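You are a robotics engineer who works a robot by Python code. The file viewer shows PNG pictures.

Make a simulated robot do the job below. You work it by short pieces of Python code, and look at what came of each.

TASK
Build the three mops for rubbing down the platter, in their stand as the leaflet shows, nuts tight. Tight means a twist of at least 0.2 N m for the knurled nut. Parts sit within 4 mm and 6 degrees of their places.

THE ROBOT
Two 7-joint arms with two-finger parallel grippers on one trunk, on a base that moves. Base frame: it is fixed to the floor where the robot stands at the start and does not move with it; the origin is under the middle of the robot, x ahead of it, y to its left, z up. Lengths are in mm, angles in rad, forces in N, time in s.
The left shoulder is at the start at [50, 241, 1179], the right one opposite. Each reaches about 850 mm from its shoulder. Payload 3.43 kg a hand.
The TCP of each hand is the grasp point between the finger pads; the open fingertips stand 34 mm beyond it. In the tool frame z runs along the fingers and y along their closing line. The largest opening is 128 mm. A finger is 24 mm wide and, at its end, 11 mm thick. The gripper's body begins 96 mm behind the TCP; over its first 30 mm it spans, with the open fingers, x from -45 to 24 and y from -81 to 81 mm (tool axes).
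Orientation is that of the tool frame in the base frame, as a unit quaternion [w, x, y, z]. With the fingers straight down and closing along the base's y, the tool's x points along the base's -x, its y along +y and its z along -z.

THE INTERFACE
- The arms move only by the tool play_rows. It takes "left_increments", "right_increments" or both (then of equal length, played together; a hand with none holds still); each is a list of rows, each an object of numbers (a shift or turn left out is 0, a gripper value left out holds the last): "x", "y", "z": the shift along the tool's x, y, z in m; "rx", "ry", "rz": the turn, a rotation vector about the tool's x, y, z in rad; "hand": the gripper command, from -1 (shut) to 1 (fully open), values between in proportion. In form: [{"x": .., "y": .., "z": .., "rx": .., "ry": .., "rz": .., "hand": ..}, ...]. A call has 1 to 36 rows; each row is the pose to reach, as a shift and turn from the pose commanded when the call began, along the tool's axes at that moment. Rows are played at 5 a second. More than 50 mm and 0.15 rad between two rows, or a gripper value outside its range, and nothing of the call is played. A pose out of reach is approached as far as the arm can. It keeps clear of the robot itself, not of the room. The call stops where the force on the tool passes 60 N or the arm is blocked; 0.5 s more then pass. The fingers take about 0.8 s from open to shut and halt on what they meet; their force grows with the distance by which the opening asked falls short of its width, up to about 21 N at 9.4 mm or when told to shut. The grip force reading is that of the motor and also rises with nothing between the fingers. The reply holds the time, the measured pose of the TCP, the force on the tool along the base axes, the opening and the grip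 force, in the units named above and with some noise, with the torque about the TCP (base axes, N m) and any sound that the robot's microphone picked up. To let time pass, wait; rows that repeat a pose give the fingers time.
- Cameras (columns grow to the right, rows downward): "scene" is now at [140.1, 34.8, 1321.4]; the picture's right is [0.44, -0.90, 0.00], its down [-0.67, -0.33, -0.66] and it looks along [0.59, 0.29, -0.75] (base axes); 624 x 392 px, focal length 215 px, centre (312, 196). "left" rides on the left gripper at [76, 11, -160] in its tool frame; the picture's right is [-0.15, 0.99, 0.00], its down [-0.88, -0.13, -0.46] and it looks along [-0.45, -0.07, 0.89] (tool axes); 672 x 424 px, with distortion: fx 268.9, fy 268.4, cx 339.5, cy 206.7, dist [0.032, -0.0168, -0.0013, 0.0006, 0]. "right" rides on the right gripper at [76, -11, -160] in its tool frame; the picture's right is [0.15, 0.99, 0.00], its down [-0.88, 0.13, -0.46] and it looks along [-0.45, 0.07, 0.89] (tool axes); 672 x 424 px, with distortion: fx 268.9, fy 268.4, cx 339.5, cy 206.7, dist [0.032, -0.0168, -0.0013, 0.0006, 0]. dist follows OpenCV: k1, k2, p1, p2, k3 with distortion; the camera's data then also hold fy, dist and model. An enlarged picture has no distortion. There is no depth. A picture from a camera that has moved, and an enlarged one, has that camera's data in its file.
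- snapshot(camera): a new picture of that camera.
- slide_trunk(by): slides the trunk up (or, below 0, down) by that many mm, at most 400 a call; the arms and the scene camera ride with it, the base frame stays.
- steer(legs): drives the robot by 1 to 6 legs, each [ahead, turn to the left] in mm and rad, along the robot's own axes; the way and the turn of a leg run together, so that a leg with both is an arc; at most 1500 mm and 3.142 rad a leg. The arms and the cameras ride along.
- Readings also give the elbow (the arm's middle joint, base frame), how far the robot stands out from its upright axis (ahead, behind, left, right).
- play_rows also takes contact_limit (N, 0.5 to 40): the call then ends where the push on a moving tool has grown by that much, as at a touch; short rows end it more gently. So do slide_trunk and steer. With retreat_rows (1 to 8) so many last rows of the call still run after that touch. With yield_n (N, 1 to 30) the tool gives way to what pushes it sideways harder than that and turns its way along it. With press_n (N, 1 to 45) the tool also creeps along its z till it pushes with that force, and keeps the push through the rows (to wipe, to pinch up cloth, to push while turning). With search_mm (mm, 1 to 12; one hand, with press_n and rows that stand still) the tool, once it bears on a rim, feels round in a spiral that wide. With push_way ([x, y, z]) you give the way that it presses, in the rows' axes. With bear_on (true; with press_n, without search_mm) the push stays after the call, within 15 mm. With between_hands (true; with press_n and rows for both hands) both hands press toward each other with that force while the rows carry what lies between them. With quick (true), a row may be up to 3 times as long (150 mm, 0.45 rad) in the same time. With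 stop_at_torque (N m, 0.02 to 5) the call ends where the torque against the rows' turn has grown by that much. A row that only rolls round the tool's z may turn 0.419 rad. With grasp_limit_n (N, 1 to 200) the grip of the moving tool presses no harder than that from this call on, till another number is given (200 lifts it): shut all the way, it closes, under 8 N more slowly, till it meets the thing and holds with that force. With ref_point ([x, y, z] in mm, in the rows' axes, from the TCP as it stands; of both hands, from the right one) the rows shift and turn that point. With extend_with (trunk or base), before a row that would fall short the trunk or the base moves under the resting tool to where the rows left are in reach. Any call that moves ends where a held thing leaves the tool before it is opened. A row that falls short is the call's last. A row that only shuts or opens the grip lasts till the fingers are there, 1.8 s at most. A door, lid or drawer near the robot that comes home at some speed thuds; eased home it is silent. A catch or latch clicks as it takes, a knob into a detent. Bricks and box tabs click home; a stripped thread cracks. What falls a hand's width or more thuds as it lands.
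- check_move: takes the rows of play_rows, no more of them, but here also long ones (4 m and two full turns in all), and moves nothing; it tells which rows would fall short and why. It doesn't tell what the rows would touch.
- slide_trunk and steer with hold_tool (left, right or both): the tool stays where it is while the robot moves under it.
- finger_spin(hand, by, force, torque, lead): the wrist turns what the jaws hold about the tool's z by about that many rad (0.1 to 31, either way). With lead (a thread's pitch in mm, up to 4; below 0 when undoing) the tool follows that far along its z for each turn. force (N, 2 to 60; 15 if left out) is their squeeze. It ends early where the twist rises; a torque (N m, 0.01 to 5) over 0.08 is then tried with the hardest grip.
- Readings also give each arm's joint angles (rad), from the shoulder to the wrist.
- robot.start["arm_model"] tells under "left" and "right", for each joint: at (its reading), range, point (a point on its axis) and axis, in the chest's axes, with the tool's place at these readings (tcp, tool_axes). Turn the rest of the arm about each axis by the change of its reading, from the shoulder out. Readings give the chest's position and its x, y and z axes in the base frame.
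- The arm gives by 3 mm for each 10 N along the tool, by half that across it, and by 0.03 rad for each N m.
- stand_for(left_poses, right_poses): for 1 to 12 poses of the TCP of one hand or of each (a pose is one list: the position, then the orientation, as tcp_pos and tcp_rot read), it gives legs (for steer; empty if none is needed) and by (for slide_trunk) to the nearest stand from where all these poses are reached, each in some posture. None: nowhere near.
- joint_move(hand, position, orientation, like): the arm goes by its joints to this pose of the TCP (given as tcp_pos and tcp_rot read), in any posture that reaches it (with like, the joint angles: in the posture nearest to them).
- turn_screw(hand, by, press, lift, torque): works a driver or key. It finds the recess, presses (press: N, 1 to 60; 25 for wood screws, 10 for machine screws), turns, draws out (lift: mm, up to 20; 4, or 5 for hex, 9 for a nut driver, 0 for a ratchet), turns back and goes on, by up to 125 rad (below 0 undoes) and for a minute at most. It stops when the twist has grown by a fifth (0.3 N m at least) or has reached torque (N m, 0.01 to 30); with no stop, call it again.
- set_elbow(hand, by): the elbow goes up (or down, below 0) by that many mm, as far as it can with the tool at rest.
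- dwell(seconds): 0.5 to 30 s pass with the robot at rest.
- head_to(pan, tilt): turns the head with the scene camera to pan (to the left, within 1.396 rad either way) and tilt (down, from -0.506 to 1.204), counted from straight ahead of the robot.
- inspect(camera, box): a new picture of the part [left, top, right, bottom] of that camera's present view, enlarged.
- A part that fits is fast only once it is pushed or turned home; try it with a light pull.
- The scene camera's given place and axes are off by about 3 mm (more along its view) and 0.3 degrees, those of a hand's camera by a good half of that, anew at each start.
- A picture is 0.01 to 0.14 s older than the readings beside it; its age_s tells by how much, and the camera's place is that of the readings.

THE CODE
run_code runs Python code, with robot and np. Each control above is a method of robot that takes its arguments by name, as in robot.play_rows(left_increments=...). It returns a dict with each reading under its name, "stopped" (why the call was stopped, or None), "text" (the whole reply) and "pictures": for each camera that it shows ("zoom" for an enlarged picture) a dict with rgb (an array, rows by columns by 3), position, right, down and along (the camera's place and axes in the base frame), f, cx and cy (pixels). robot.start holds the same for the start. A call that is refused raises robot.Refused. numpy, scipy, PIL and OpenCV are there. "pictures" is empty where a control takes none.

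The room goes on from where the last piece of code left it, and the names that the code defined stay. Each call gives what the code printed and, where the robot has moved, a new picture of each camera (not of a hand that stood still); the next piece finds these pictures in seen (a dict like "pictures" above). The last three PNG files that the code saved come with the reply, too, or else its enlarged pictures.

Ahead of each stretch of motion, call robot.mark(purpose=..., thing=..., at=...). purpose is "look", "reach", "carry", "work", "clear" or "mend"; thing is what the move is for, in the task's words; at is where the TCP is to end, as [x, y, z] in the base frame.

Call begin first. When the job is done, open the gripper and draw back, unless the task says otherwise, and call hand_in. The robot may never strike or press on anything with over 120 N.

Request:
begin()

```text
The code runs in /workdir/runs/start0.
time_s: 0.0
left_tcp_pos: [439.7, 430.8, 1151.9]
left_tcp_rot: [0.001, -0.001, 1.0, 0.0]
left_ft_force: [0.0, -0.5, 1.0]
left_wrist_torque: [-0.02, 0.02, -0.01]
left_gripper_width: 127.9
left_grip_force: 0.0
left_joint angles: [-0.41, 2.234, 0.518, 1.463, 2.166, -1.644, 0.222]
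left_elbow: [143.5, 479.6, 1354.1]
right_tcp_pos: [303.7, 11.7, 1150.3]
right_tcp_rot: [-0.002, 0.001, 1.0, 0.0]
right_ft_force: [-0.1, 0.0, -0.5]
right_wrist_torque: [-0.03, -0.02, -0.01]
right_gripper_width: 128.0
right_grip_force: 0.1
right_joint angles: [1.812, 0.112, -1.11, 1.782, -1.206, 1.977, -1.339]
right_elbow: [348.2, -259.0, 1263.4]
trunk travel left (down, up): [-350.0, 51.0]
robot x, y, heading: [-3.6, 0.8, 0.001]
stands out: [485.0, 280.0, 548.0, 319.0]
chest position: [-0.1, 0.7, 1179.1]
chest axes: [[1.0, 0.0, 0.0], [0.0, 1.0, 0.0], [0.0, 0.0, 1.0]]
head pan, tilt: [0.461, 0.848]
at 0 s; pictures: scene, right, left
```

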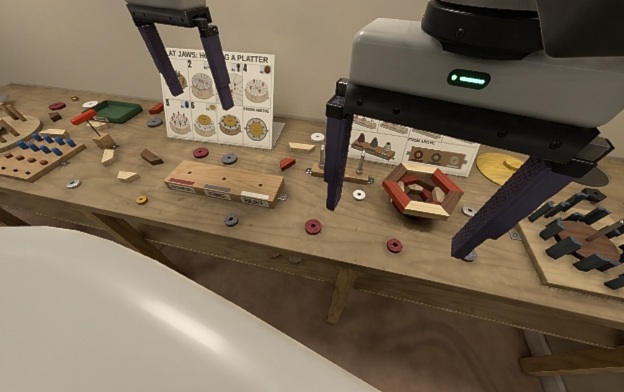

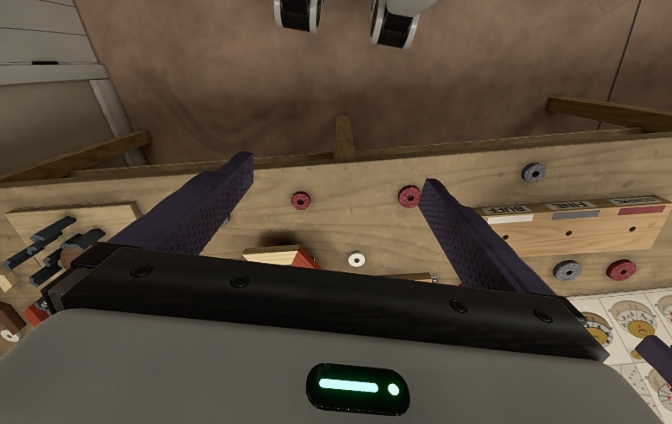

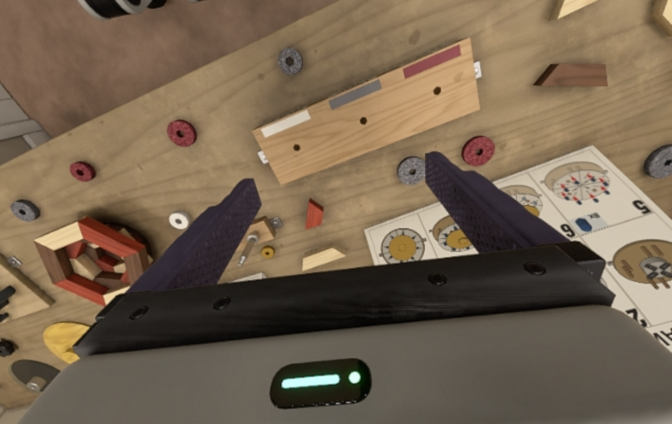

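```python
from PIL import Image
import json
print(robot.start.keys())
for k,v in robot.start['pictures'].items():
    print(k,{a:(b if a!='rgb' else b.shape) for a,b in v.items()})
r=robot.inspect(camera='scene',box=[330,100,490,200]);Image.fromarray(r['pictures']['zoom']['rgb']).save('a.png')
print(r['text'])
r=robot.inspect(camera='scene',box=[150,40,290,150]);Image.fromarray(r['pictures']['zoom']['rgb']).save('b.png')
r=robot.inspect(camera='scene',box=[150,130,330,240]);Image.fromarray(r['pictures']['zoom']['rgb']).save('c.png')
print(json.dumps(robot.start['arm_model']))
```

```text
dict_keys(['stopped', 'text', 'time_s', 'left_tcp_pos', 'left_tcp_rot', 'left_ft_force', 'left_wrist_torque', 'left_gripper_width', 'left_grip_force', 'left_joint angles', 'left_elbow', 'right_tcp_pos', 'right_tcp_rot', 'right_ft_force', 'right_wrist_torque', 'right_gripper_width', 'right_grip_force', 'right_joint angles', 'right_elbow', 'trunk travel left (down, up)', 'robot x, y, heading', 'stands out', 'chest position', 'chest axes', 'head pan, tilt', 'pictures', 'arm_model'])
scene {'position': array([ 140.1,   34.8, 1321.4]), 'right': array([ 0.4448, -0.8956,  0.    ]), 'down': array([-0.6722, -0.3338, -0.6608]), 'along': array([ 0.5919,  0.2939, -0.7505]), 'f': 214.7, 'cx': 312.0, 'cy': 196.0, 'age_s': 0.024, 'rgb': (392, 624, 3)}
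right {'position': array([2.2860e+02, 7.0000e-01, 1.3099e+03]), 'right': array([-0.1439,  0.9896,  0.    ]), 'down': array([0.8819, 0.1282, 0.4536]), 'along': array([ 0.449 ,  0.0653, -0.8911]), 'f': 268.9, 'cx': 339.5, 'cy': 206.7, 'fy': 268.4, 'dist': array([ 0.032 , -0.0168, -0.0013,  0.0006,  0.    ]), 'model': 'radial', 'age_s': 0.043, 'rgb': (424, 672, 3)}
left {'position': array([ 365.3,  441.9, 1311.4]), 'right': array([ 1.459e-01,  9.893e-01, -5.000e-04]), 'down': array([ 0.8806, -0.1297,  0.4558]), 'along': array([ 0.4508, -0.067 , -0.8901]), 'f': 268.9, 'cx': 339.5, 'cy': 206.7, 'fy': 268.4, 'dist': array([ 0.032 , -0.0168, -0.0013,  0.0006,  0.    ]), 'model': 'radial', 'age_s': 0.041, 'rgb': (424, 672, 3)}
3.90 times; it has an f, cx and cy of its own
{"left": {"at": [-0.4098, 2.23385, 0.51871, 1.46241, 2.16683, -1.64393, 0.22166], "range": [[-1.15192, 2.96706], [-0.40143, 2.56563], [-2.56563, 2.56563], [0.03491, 2.51327], [-2.86234, 2.86234], [-2.00713, 2.00713], [-3.00197, 3.00197]], "point": [[50.0, 176.7, 0.0], [50.0, 241.1, 0.0], [72.8, 314.4, 52.5], [145.1, 479.4, 175.3], [241.3, 474.8, 193.5], [439.8, 430.3, 208.5], [439.8, 430.3, 153.5]], "axis": [[0.0, -1.0, 0.0], [0.9172, 0.0, -0.3984], [-0.2452, -0.7881, -0.5645], [0.1821, 0.5345, -0.8253], [-0.9732, 0.2181, -0.0734], [-0.2187, -0.9758, -0.0001], [-0.0004, 0.0, 1.0]], "slides": [false, false, false, false, false, false, false], "tcp": [439.9, 430.3, -27.5], "tool_axes": [[-1.0, -0.0011, -0.0004], [-0.0011, 1.0, 0.0], [0.0004, 0.0, -1.0]]}, "right": {"at": [1.81148, 0.11188, -1.11055, 1.78128, -1.20567, 1.97798, -1.33814], "range": [[-1.15192, 2.96706], [-0.40143, 2.56563], [-2.56563, 2.56563], [0.03491, 2.51327], [-2.86234, 2.86234], [-2.00713, 2.00713], [-3.00197, 3.00197]], "point": [[50.0, -176.8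, 0.0], [50.0, -241.2, 0.0], [139.8, -251.5, 22.0], [349.0, -258.0, 82.6], [347.7, -170.6, 127.1], [304.8, 11.8, 207.8], [304.7, 11.7, 152.8]], "axis": [[0.0, -1.0, 0.0], [0.2384, 0.0, -0.9712], [0.9651, -0.1117, 0.2369], [-0.2618, -0.4413, 0.8583], [-0.2102, 0.894, 0.3956], [-0.9734, -0.2293, 0.0012], [-0.001, -0.0008, -1.0]], "slides": [false, false, false, false, false, false, false], "tcp": [304.6, 11.6, -28.2], "tool_axes": [[-1.0, 0.0013, 0.001], [0.0013, 1.0, -0.0008], [-0.001, -0.0008, -1.0]]}}
at 0 s; pictures: a.png, b.png, c.png
```

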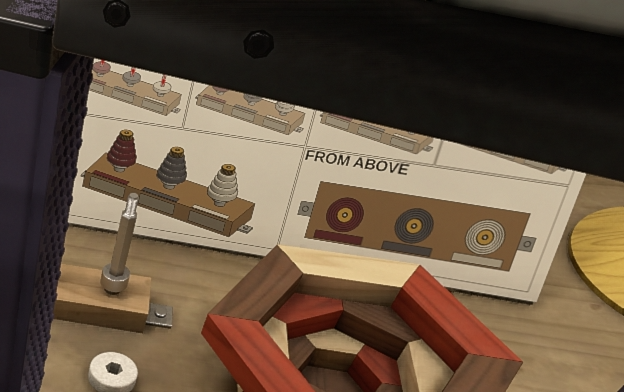

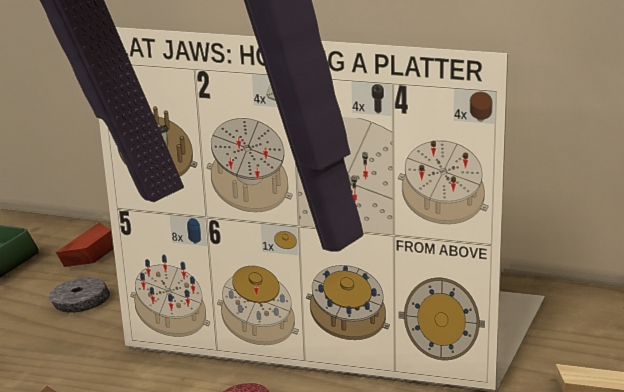

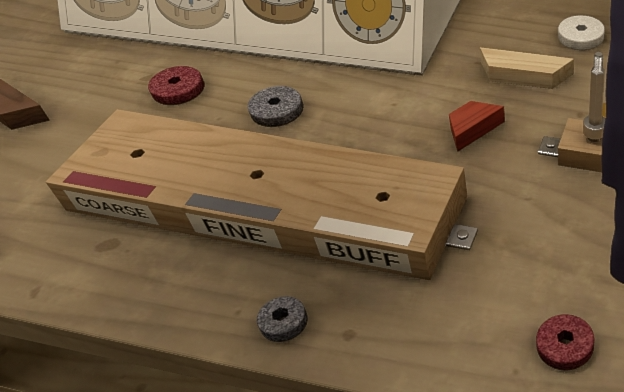

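```python
def Z(cam,box,name):
    r=robot.inspect(camera=cam,box=box); p=r['pictures']['zoom']; Image.fromarray(p['rgb']).save(name); return p
Z('scene',[0,70,170,180],'a.png');Z('scene',[280,120,400,210],'b.png');Z('scene',[440,130,624,300],'c.png')
```

```text
at 0 s; pictures: a.png, b.png, c.png
```

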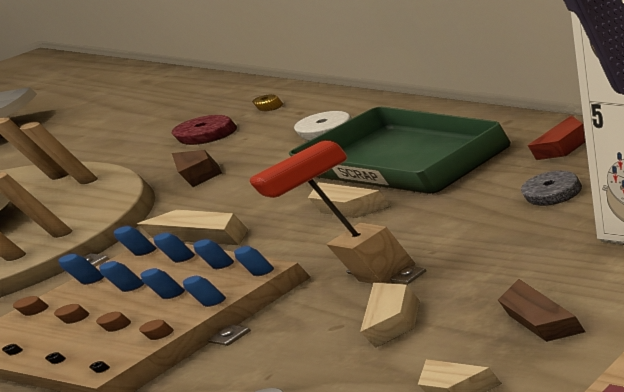

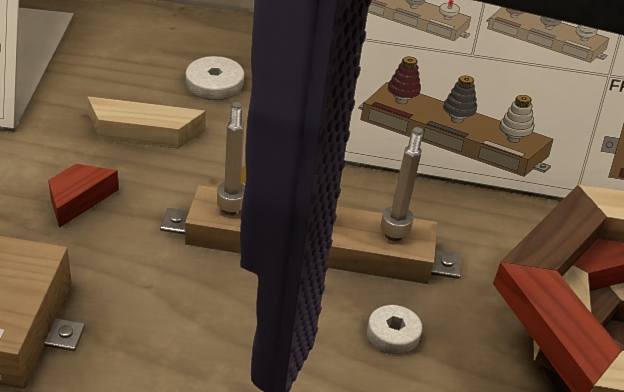

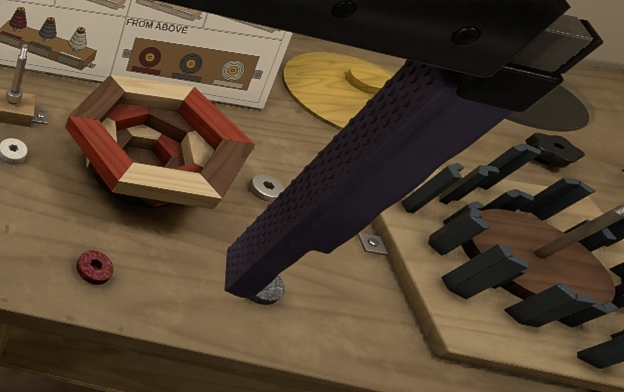

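```python
Z('left',[140,170,360,310],'a.png');Z('left',[240,30,510,200],'b.png');Z('left',[0,110,220,330],'c.png')
```

```text
at 0 s; pictures: a.png, b.png, c.png
```

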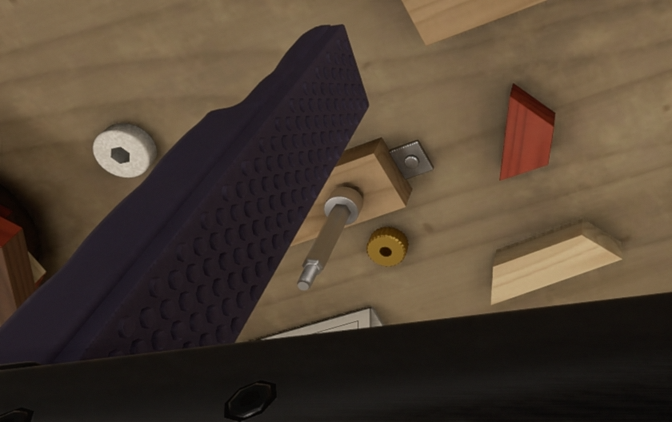

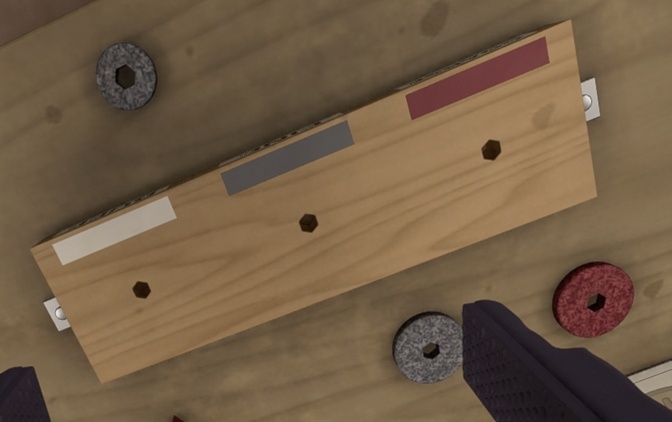

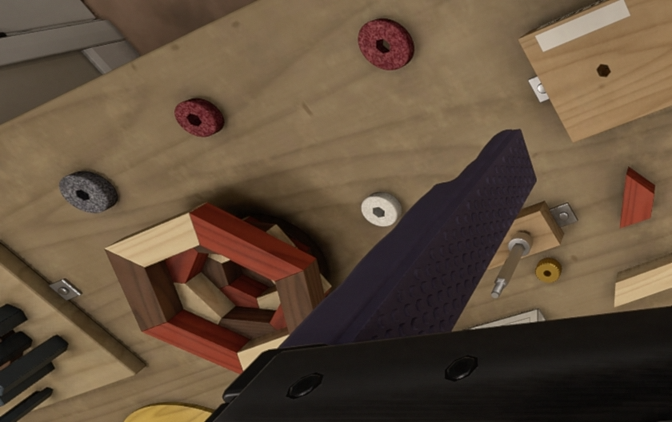

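```python
import cv2
from scipy.spatial.transform import Rotation as Rot
def ray(p,u,v):
    if 'dist' in p and p.get('dist') is not None:
        K=np.array([[p['f'],0,p['cx']],[0,p.get('fy',p['f']),p['cy']],[0,0,1]])
        x,y=cv2.undistortPoints(np.array([[[u,v]]],float),K,np.array(p['dist']))[0,0]
    else:
        x=(u-p['cx'])/p['f'];y=(v-p['cy'])/p.get('fy',p['f'])
    d=x*np.array(p['right'])+y*np.array(p['down'])+np.array(p['along'])
    return np.array(p['position'],float),d/np.linalg.norm(d)
def onz(p,u,v,z):
    o,d=ray(p,u,v); return o+d*(z-o[2])/d[2]
def tri(*obs):
    A=np.zeros((3,3));b=np.zeros(3);R=[]
    for p,u,v in obs:
        o,d=ray(p,u,v);M=np.eye(3)-np.outer(d,d);A+=M;b+=M@o;R.append((o,M))
    x=np.linalg.solve(A,b)
    return x,[round(float(np.linalg.norm(M@(x-o))),1) for o,M in R]
def proj(p,X):
    X=np.atleast_2d(np.array(X,float))-np.array(p['position'])
    c=np.c_[X@np.array(p['right']),X@np.array(p['down']),X@np.array(p['along'])]
    K=np.array([[p['f'],0,p['cx']],[0,p.get('fy',p['f']),p['cy']],[0,0,1]])
    D=np.array(p['dist'],float) if p.get('dist') is not None else np.zeros(5)
    return cv2.projectPoints(c,np.zeros(3),np.zeros(3),K,D)[0][:,0]
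np.set_printoptions(precision=2,suppress=True)
S0=robot.start['pictures']
zs=Z('scene',[150,130,330,240],'c.png'); zl=Z('left',[240,30,510,200],'b.png')
print({a:b for a,b in zl.items() if a!='rgb'})
for n,a,b in [('coarse',(137,153),(491,149)),('fine',(257,174),(308,223)),('buff',(382,196),(142,290)),('grey',(281,314),(125,76)),('red',(174,80),(597,301)),('grey2',(274,100),(431,350))]:
    print(n,tri((zs,*a),(zl,*b)))
print('red', tri((S0['scene'],313,226),(S0['right'],409,196),(S0['left'],181,133)))
print('red', tri((S0['scene'],394,245),(S0['right'],301,200),(S0['left'],82,171)))
print('white', tri((S0['scene'],358.5,194),(S0['right'],356,259),(S0['left'],178,220)))
```

```text
{'position': array([ 365.3,  441.9, 1311.4]), 'right': array([ 0.15,  0.99, -0.  ]), 'down': array([ 0.88, -0.13,  0.46]), 'along': array([ 0.45, -0.07, -0.89]), 'f': 674.7, 'cx': 248.7, 'cy': 438.4, 'age_s': 0.041}
coarse (array([411.67, 580.74, 879.27]), [4.1, 4.1])
fine (array([437.99, 469.22, 879.46]), [3.8, 3.8])
buff (array([463.92, 358.79, 879.68]), [3.7, 3.7])
grey (array([342.83, 371.55, 855.07]), [3.2, 3.2])
red (array([521.85, 660.86, 857.08]), [4.1, 4.1])
grey2 (array([540.37, 546.87, 858.87]), [3.7, 3.7])
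red (array([421.19, 165.49, 848.79]), [5.6, 4.6, 2.4])
red (array([459.68, -35.71, 848.82]), [5.3, 4.8, 2.7])
white (array([579.05,  92.91, 852.09]), [6.9, 6.1, 2.3])
at 0 s; pictures: c.png, b.png
```

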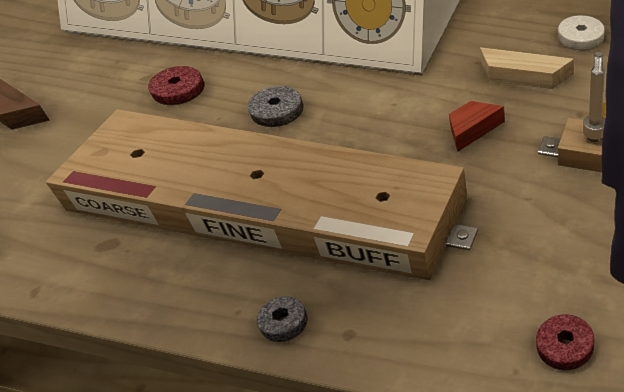

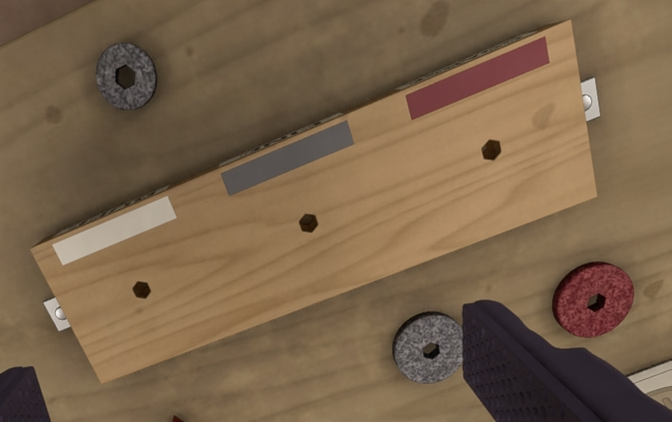

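```python
ST={'r':robot.start}
def upd(r):
    if 'left_tcp_pos' in r: ST['r']=r
    return r
def q2R(q): return Rot.from_quat([q[1],q[2],q[3],q[0]])
def R2q(R):
    x,y,z,w=R.as_quat(); return [float(w),float(x),float(y),float(z)]
def pose(h):
    r=ST['r']; return np.array(r[h+'_tcp_pos'],float),q2R(r[h+'_tcp_rot'])
RD=Rot.from_matrix(np.diag([-1.,1,-1]))
def down(yaw,pitch=0.0):
    # yaw (deg) about base z; pitch (deg) > 0 points the fingers ahead along the yawed x
    return Rot.from_euler('z',yaw,degrees=True)*Rot.from_euler('y',-pitch,degrees=True)*RD
def rowof(p0,R0,p,R,g=None):
    d=R0.inv().apply(np.array(p,float)-p0)/1000; rv=(R0.inv()*R).as_rotvec()
    o=dict(x=float(d[0]),y=float(d[1]),z=float(d[2]),rx=float(rv[0]),ry=float(rv[1]),rz=float(rv[2]))
    if g is not None:o['hand']=float(g)
    return o
def gw(w): return float(np.clip(w/64.0-1,-1,1))
def brief(r,hs=('left','right')):
    print('t',r.get('time_s'),'stopped',r.get('stopped'))
    for h in hs:
        R=q2R(r[h+'_tcp_rot']);M=R.as_matrix()
        print(h,np.array(r[h+'_tcp_pos']),'yaw %.1f'%np.degrees(np.arctan2(-M[0,1],M[1,1])),'z',np.round(M[:,2],3).tolist(),'F',r[h+'_ft_force'],'T',r[h+'_wrist_torque'],'w',r[h+'_gripper_width'],'gf',r[h+'_grip_force'],'q',r[h+'_joint angles'])
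p0,R0=pose('right')
tg=np.array([300,-250,1150.])
s=[0.08,0.24,0.42,0.60,0.78,0.93,1.0]
rows=[rowof(p0,R0,p0+(tg-p0)*k,R0) for k in s]
print(robot.check_move(right_increments=rows)['text'])
robot.mark(purpose='look',thing='leaflet',at=tg.tolist())
r=upd(robot.play_rows(right_increments=rows));print(r['text'])
Z('scene',[335,65,495,185],'a.png')
```

```text
every row is in reach
time_s: 1.9
left_tcp_pos: [439.7, 430.9, 1152.0]
left_tcp_rot: [0.001, -0.001, 1.0, 0.0]
left_ft_force: [0.2, -0.5, -0.3]
left_wrist_torque: [-0.03, -0.01, -0.01]
left_gripper_width: 127.9
left_grip_force: 0.0
left_joint angles: [-0.408, 2.234, 0.52, 1.461, 2.168, -1.646, 0.222]
left_elbow: [145.2, 480.0, 1352.1]
right_tcp_pos: [300.5, -250.4, 1151.0]
right_tcp_rot: [0.0, 0.0, 1.0, 0.002]
right_ft_force: [0.0, -0.3, 0.0]
right_wrist_torque: [-0.02, 0.01, 0.01]
right_gripper_width: 128.0
right_grip_force: 0.1
right_joint angles: [2.091, 1.066, -1.372, 2.147, -0.965, 1.948, -1.915]
right_elbow: [192.6, -504.0, 1263.2]
right joints allow a turn about the tool's z of: [5.236, -1.047]
trunk travel left (down, up): [-350.0, 51.0]
robot x, y, heading: [-3.6, 0.8, 0.001]
stands out: [485.0, 280.0, 548.0, 566.0]
chest position: [-0.1, -1.3, 1178.4]
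chest axes: [[1.0, 0.0, 0.0], [0.0, 1.0, -0.0001], [0.0, 0.0001, 1.0]]
head pan, tilt: [0.461, 0.848]
at 2 s; pictures: scene, right, a.png
```

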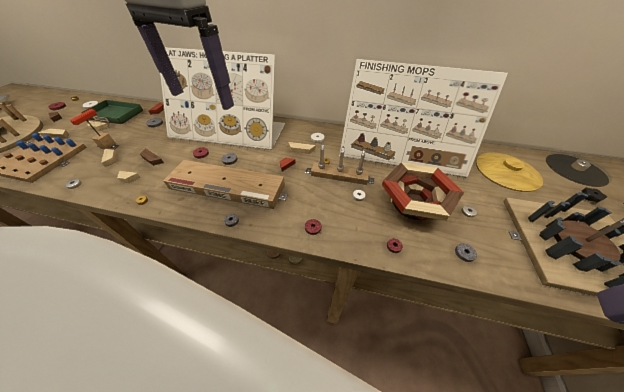

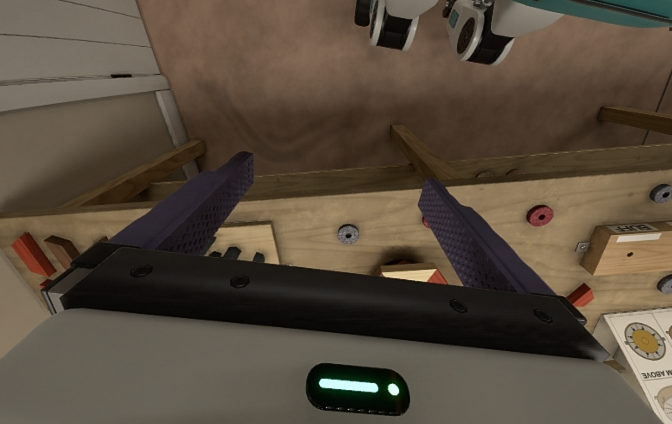

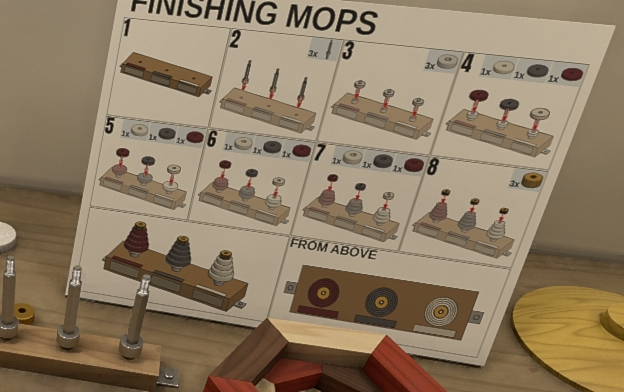

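```python
def ZZ(cam,box,name,s=2):
    r=robot.inspect(camera=cam,box=box); p=r['pictures']['zoom']; im=Image.fromarray(p['rgb']); im.resize((im.width*s,im.height*s),Image.LANCZOS).save(name); return p
ZZ('scene',[345,66,425,116],'a.png');ZZ('scene',[415,72,495,122],'b.png');ZZ('scene',[345,98,425,148],'c.png')
```

```text
at 2 s; pictures: a.png, b.png, c.png
```

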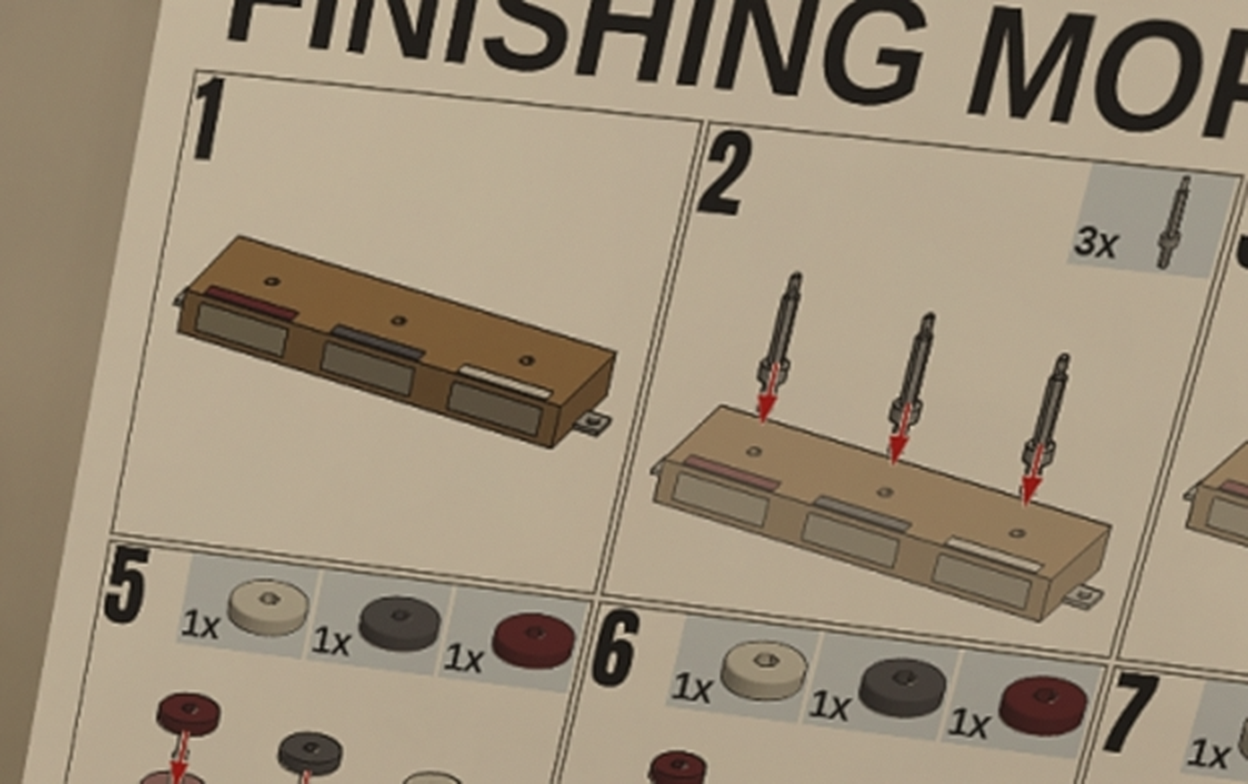

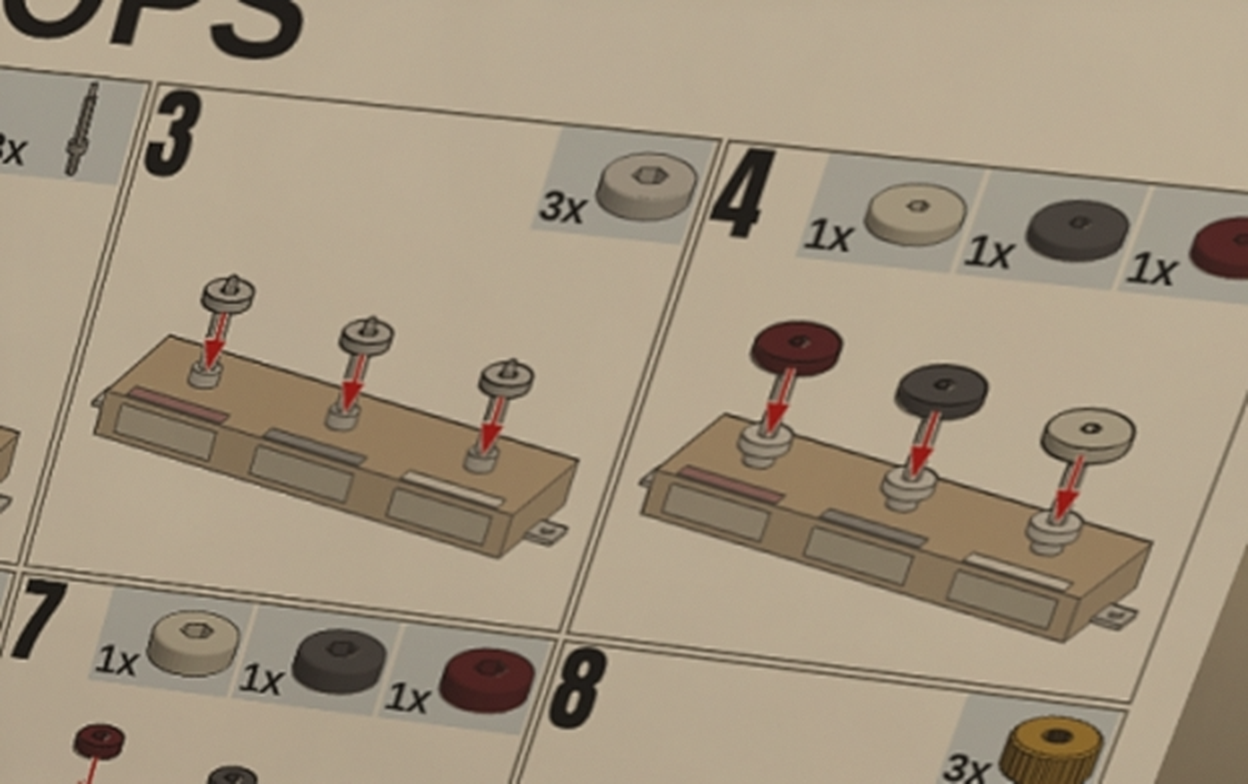

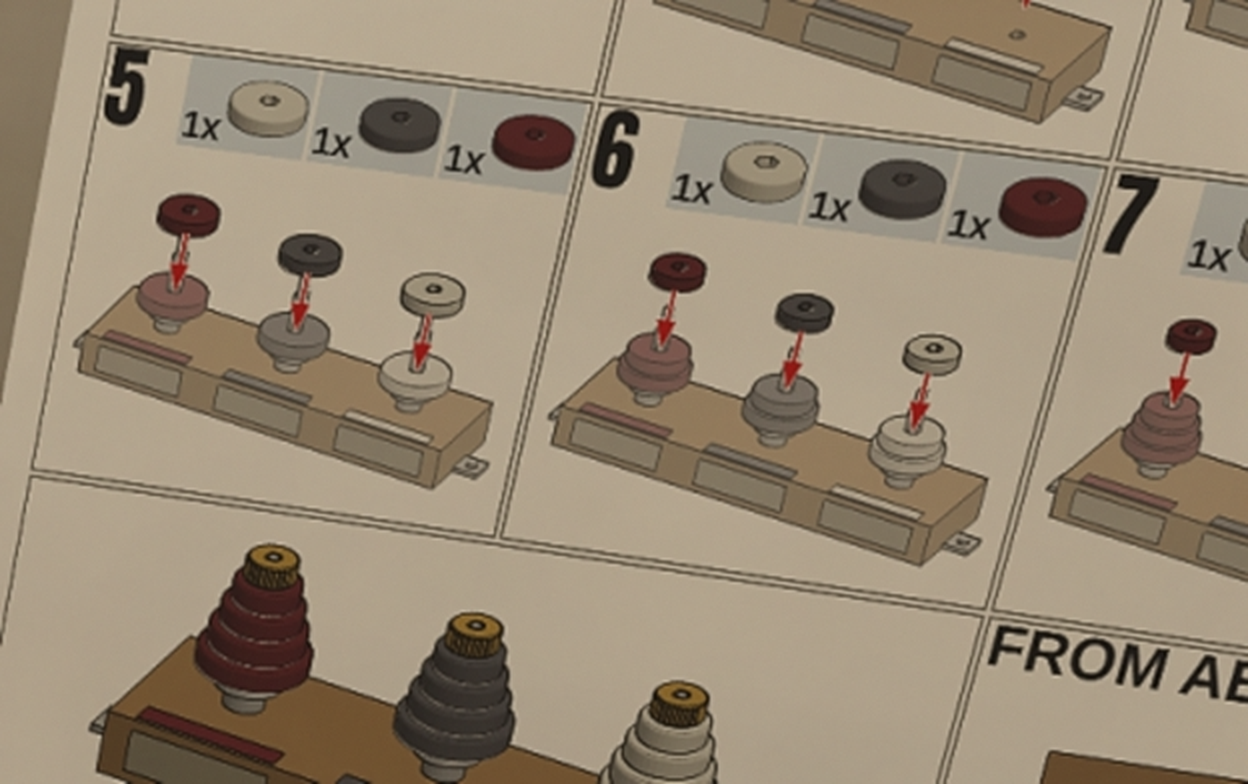

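```python
ZZ('scene',[405,104,485,154],'a.png');ZZ('scene',[340,120,410,164],'b.png');ZZ('scene',[400,130,480,180],'c.png')
```

```text
at 2 s; pictures: a.png, b.png, c.png
```

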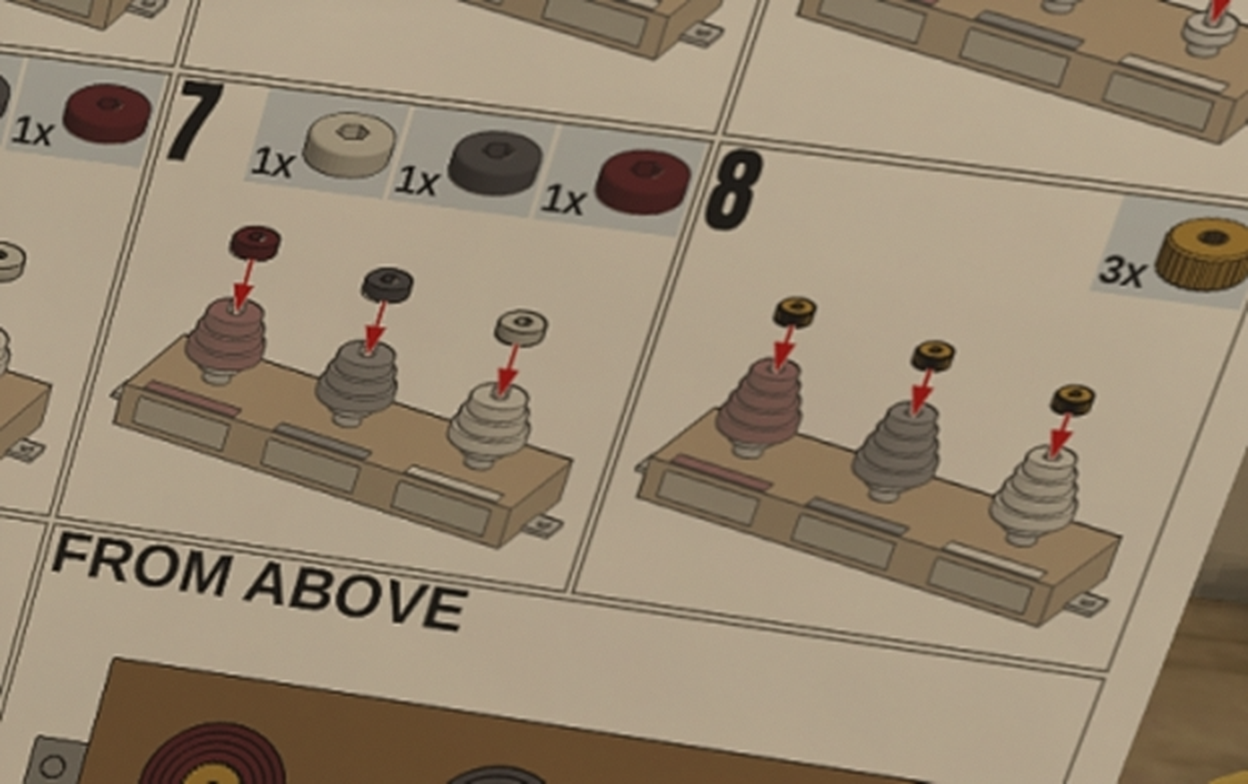

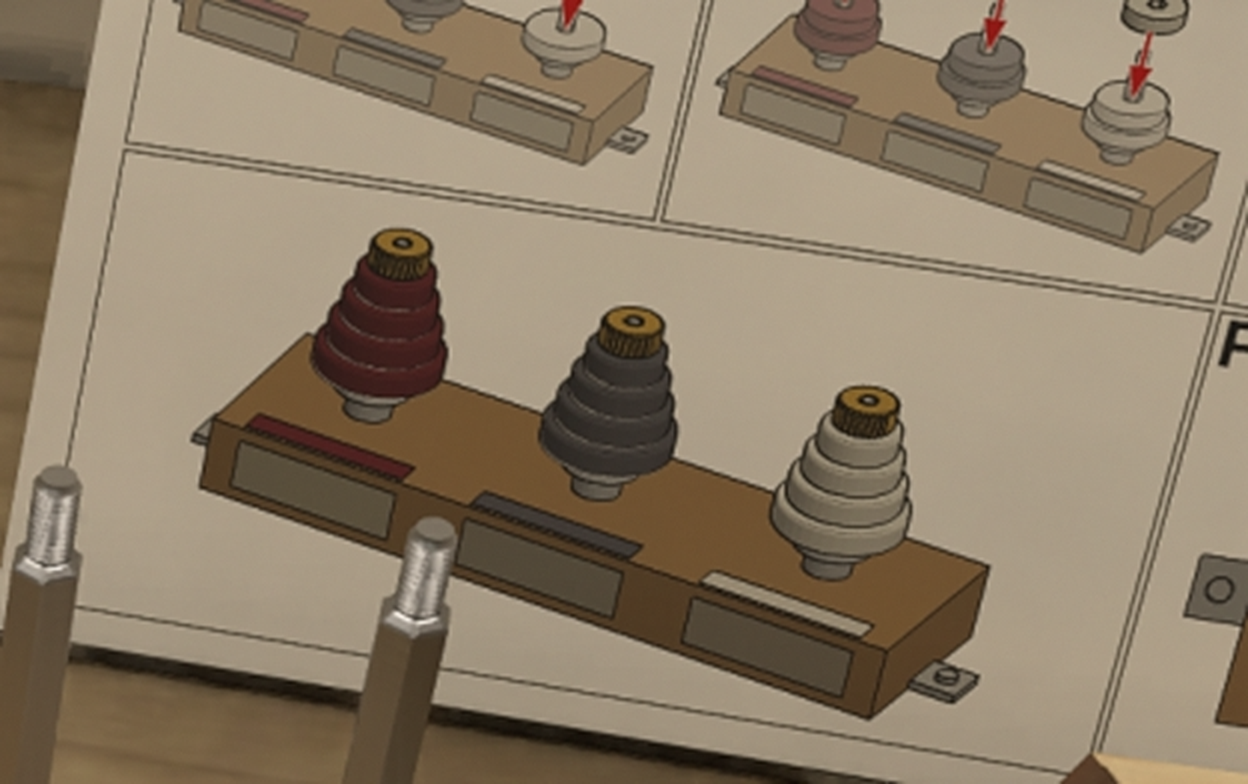

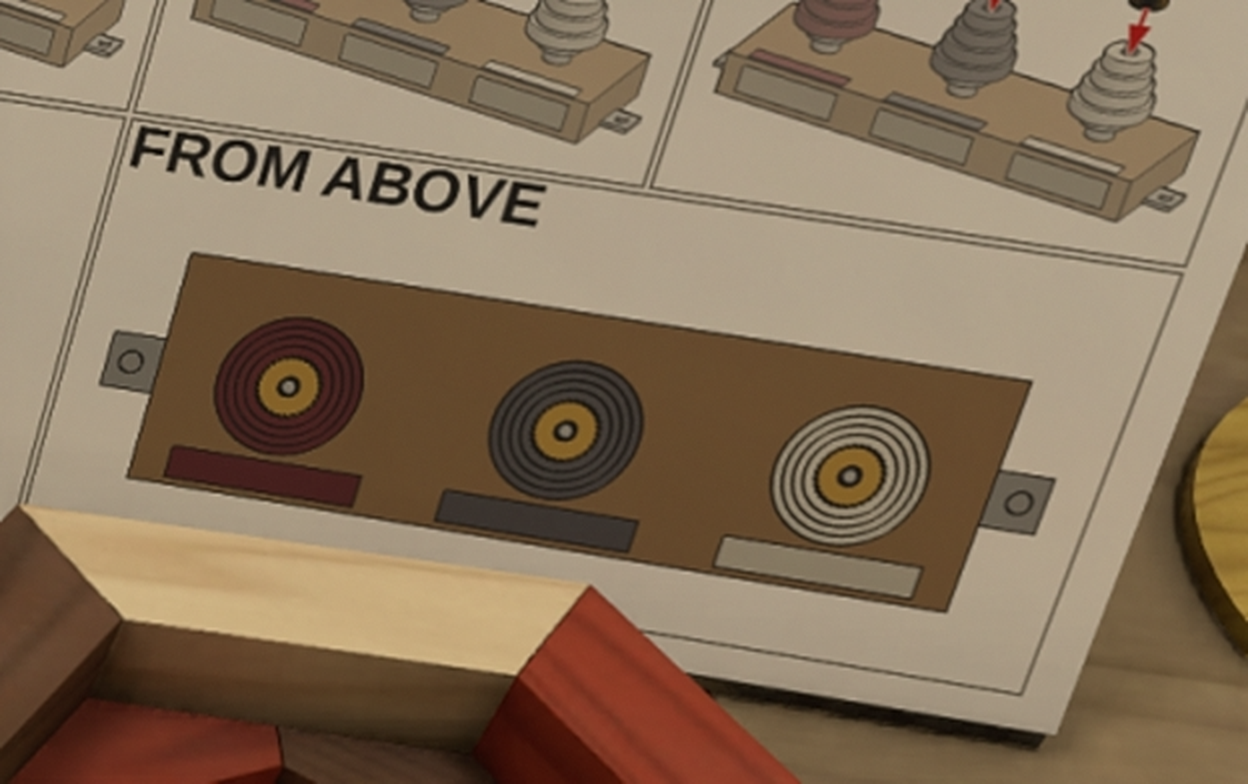

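```python
S1=seen['scene']
ZZ('scene',[0,80,110,150],'a.png');ZZ('scene',[0,130,170,236],'b.png');ZZ('scene',[440,140,624,290],'c.png')
```

```text
at 2 s; pictures: a.png, b.png, c.png
```

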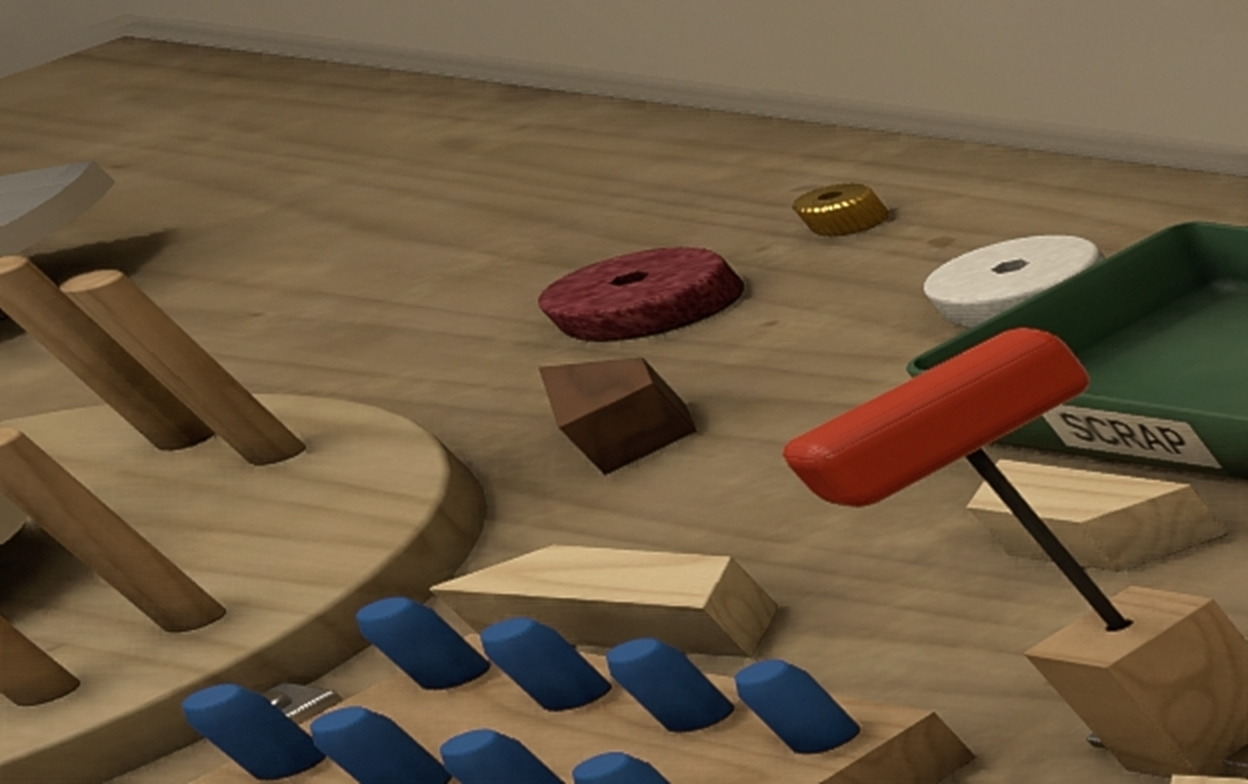

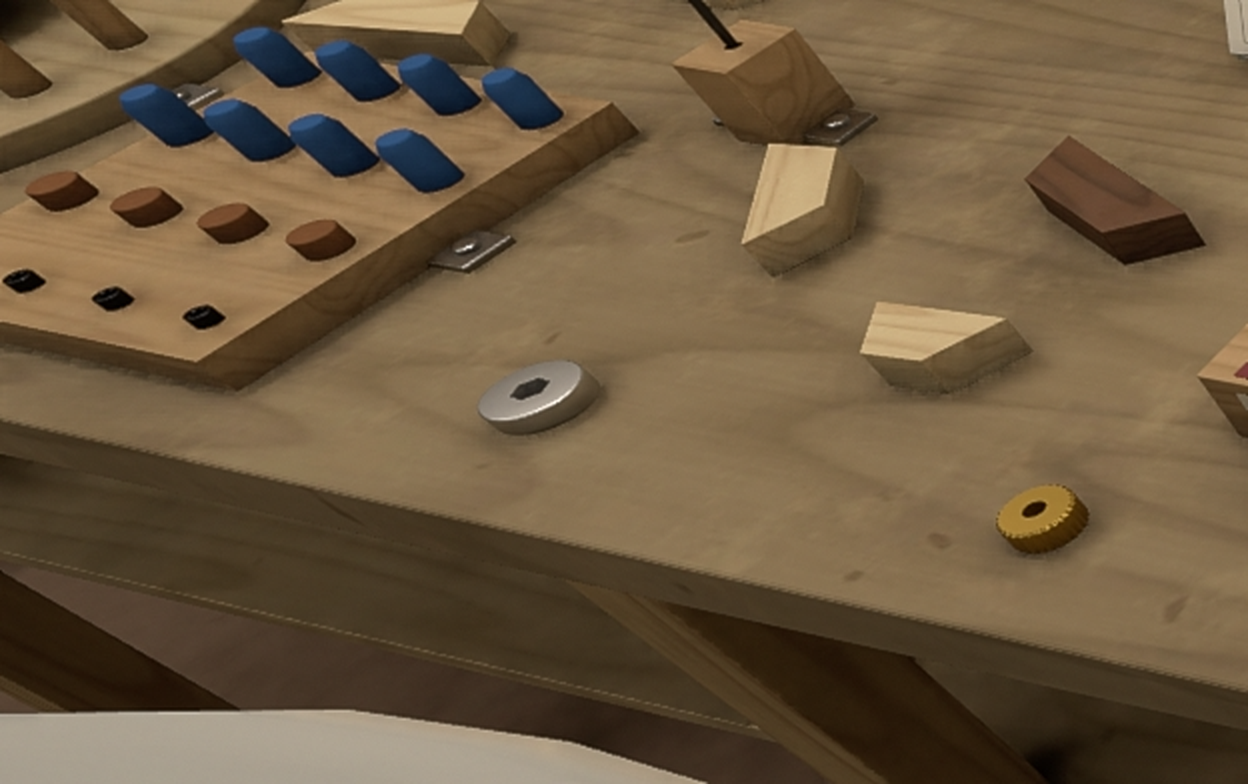

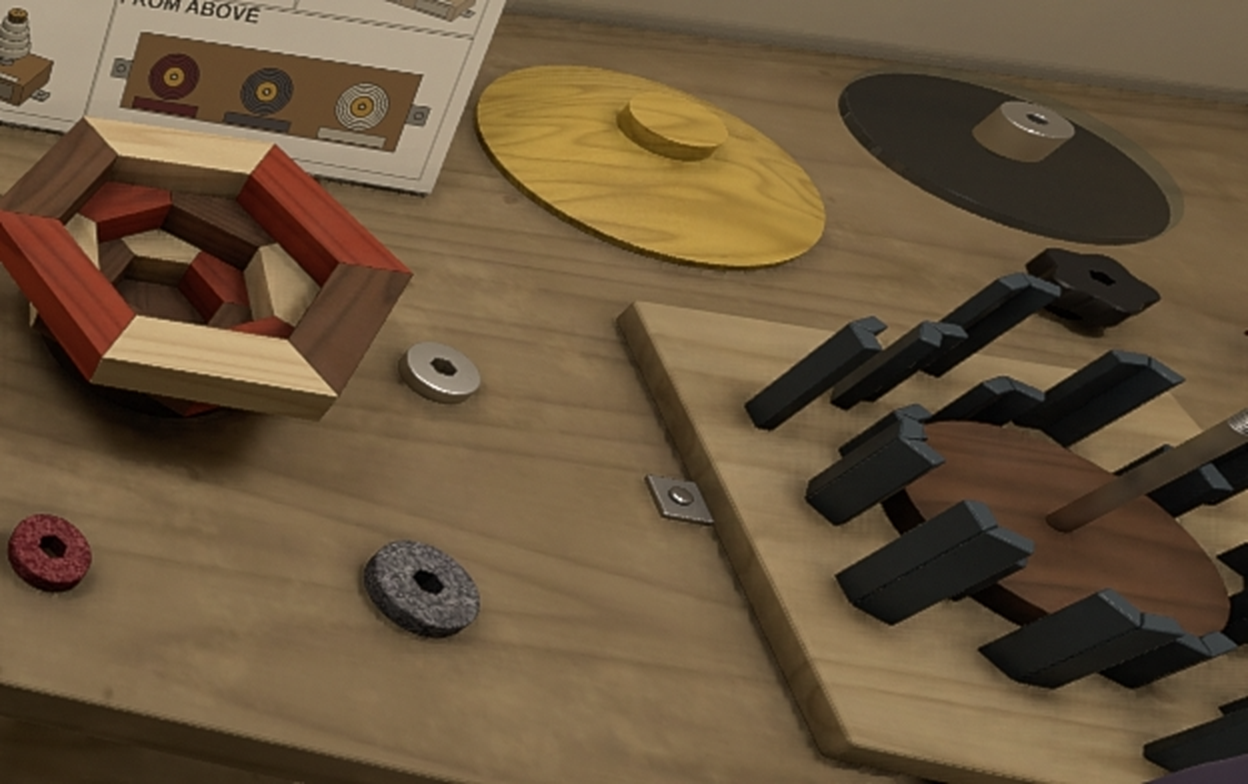

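```python
Image.fromarray(S0['right']['rgb'][180:380,0:200]).resize((1000,1000),Image.LANCZOS).save('a.png')
ZZ('left',[0,200,200,424],'b.png',1);ZZ('left',[480,0,672,200],'c.png',1)
for n,u,v in [('red far',56.5,105),('nut far',74,97),('white far',89,104),('grey L',154.5,122),('washer L',72.5,183),('nut L',141.5,199),('white back',317.5,136),('washer R',505-35,211),('grey R',466,252)]:
    print(n,onz(S1,u,v,857))
print(onz(S0['right'],10,335,852))
```

```text
red far [ 482.42 1514.42  857.  ]
nut far [ 565.09 1533.19  857.  ]
white far [ 554.59 1391.26  857.  ]
grey L [581.06 980.41 857.  ]
washer L [229.02 891.81 857.  ]
nut L [279.92 645.46 857.  ]
white back [788.36 333.43 857.  ]
washer R [ 647.75 -191.25  857.  ]
grey R [ 509.65 -183.98  857.  ]
[ 940.5  -735.94  852.  ]
at 2 s; pictures: a.png, b.png, c.png
```

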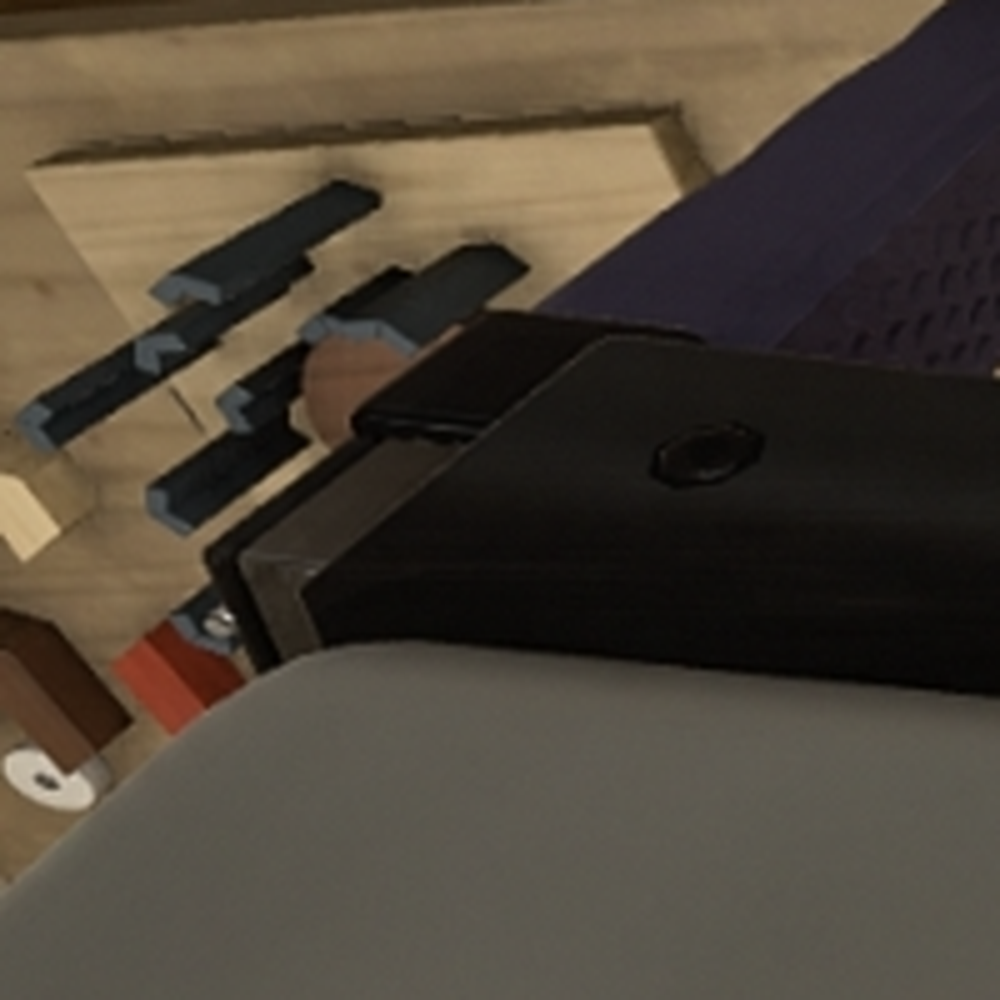

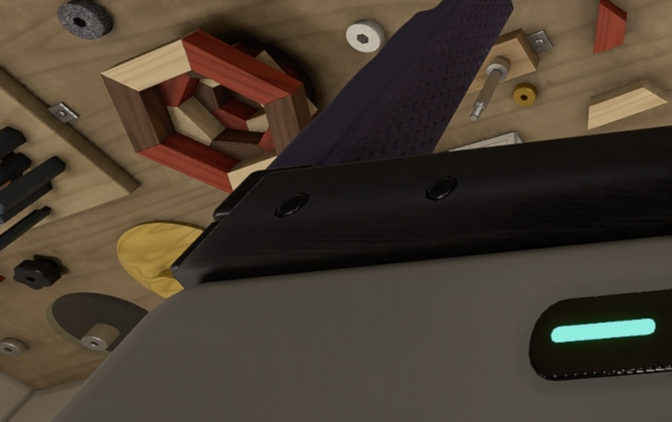

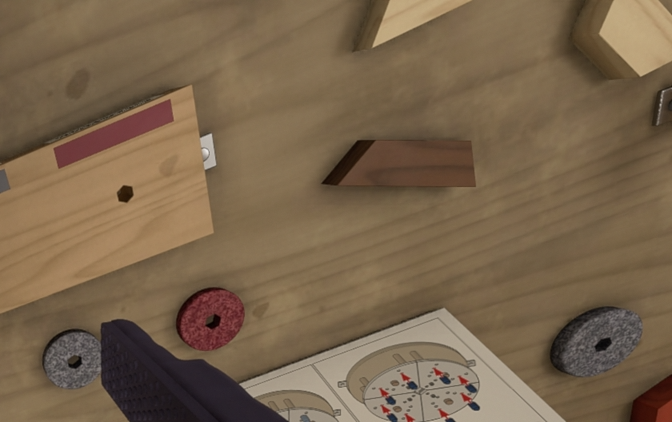

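```python
robot.mark(purpose='look',thing='mop parts at the right end of the bench',at=[300,-250,1150])
r=upd(robot.head_to(pan=-0.5,tilt=0.65));print(r['text'][:200])
```

```text
time_s: 3.5
left_tcp_pos: [439.7, 430.8, 1151.9]
left_tcp_rot: [0.001, -0.001, 1.0, 0.0]
left_ft_force: [-0.1, 0.4, 0.0]
left_wrist_torque: [-0.02, 0.0, 0.0]
left_gripper_width: 127.9
left_grip_force:
at 4 s; pictures: scene
```

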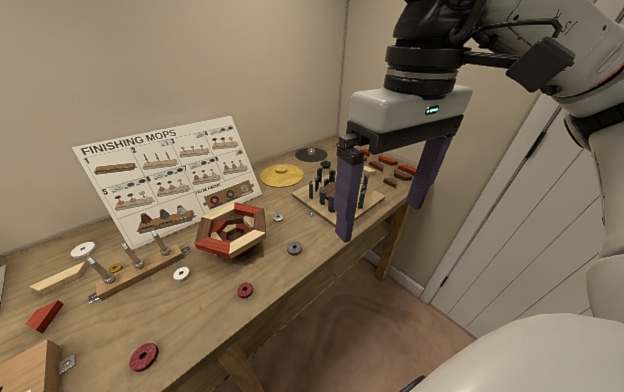

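```python
S2=seen['scene']
z2a=ZZ('scene',[280,125,384,190],'a.png');z2b=ZZ('scene',[340,135,444,200],'b.png');z2c=ZZ('left',[0,270,112,340],'c.png')
```

```text
at 4 s; pictures: a.png, b.png, c.png
```

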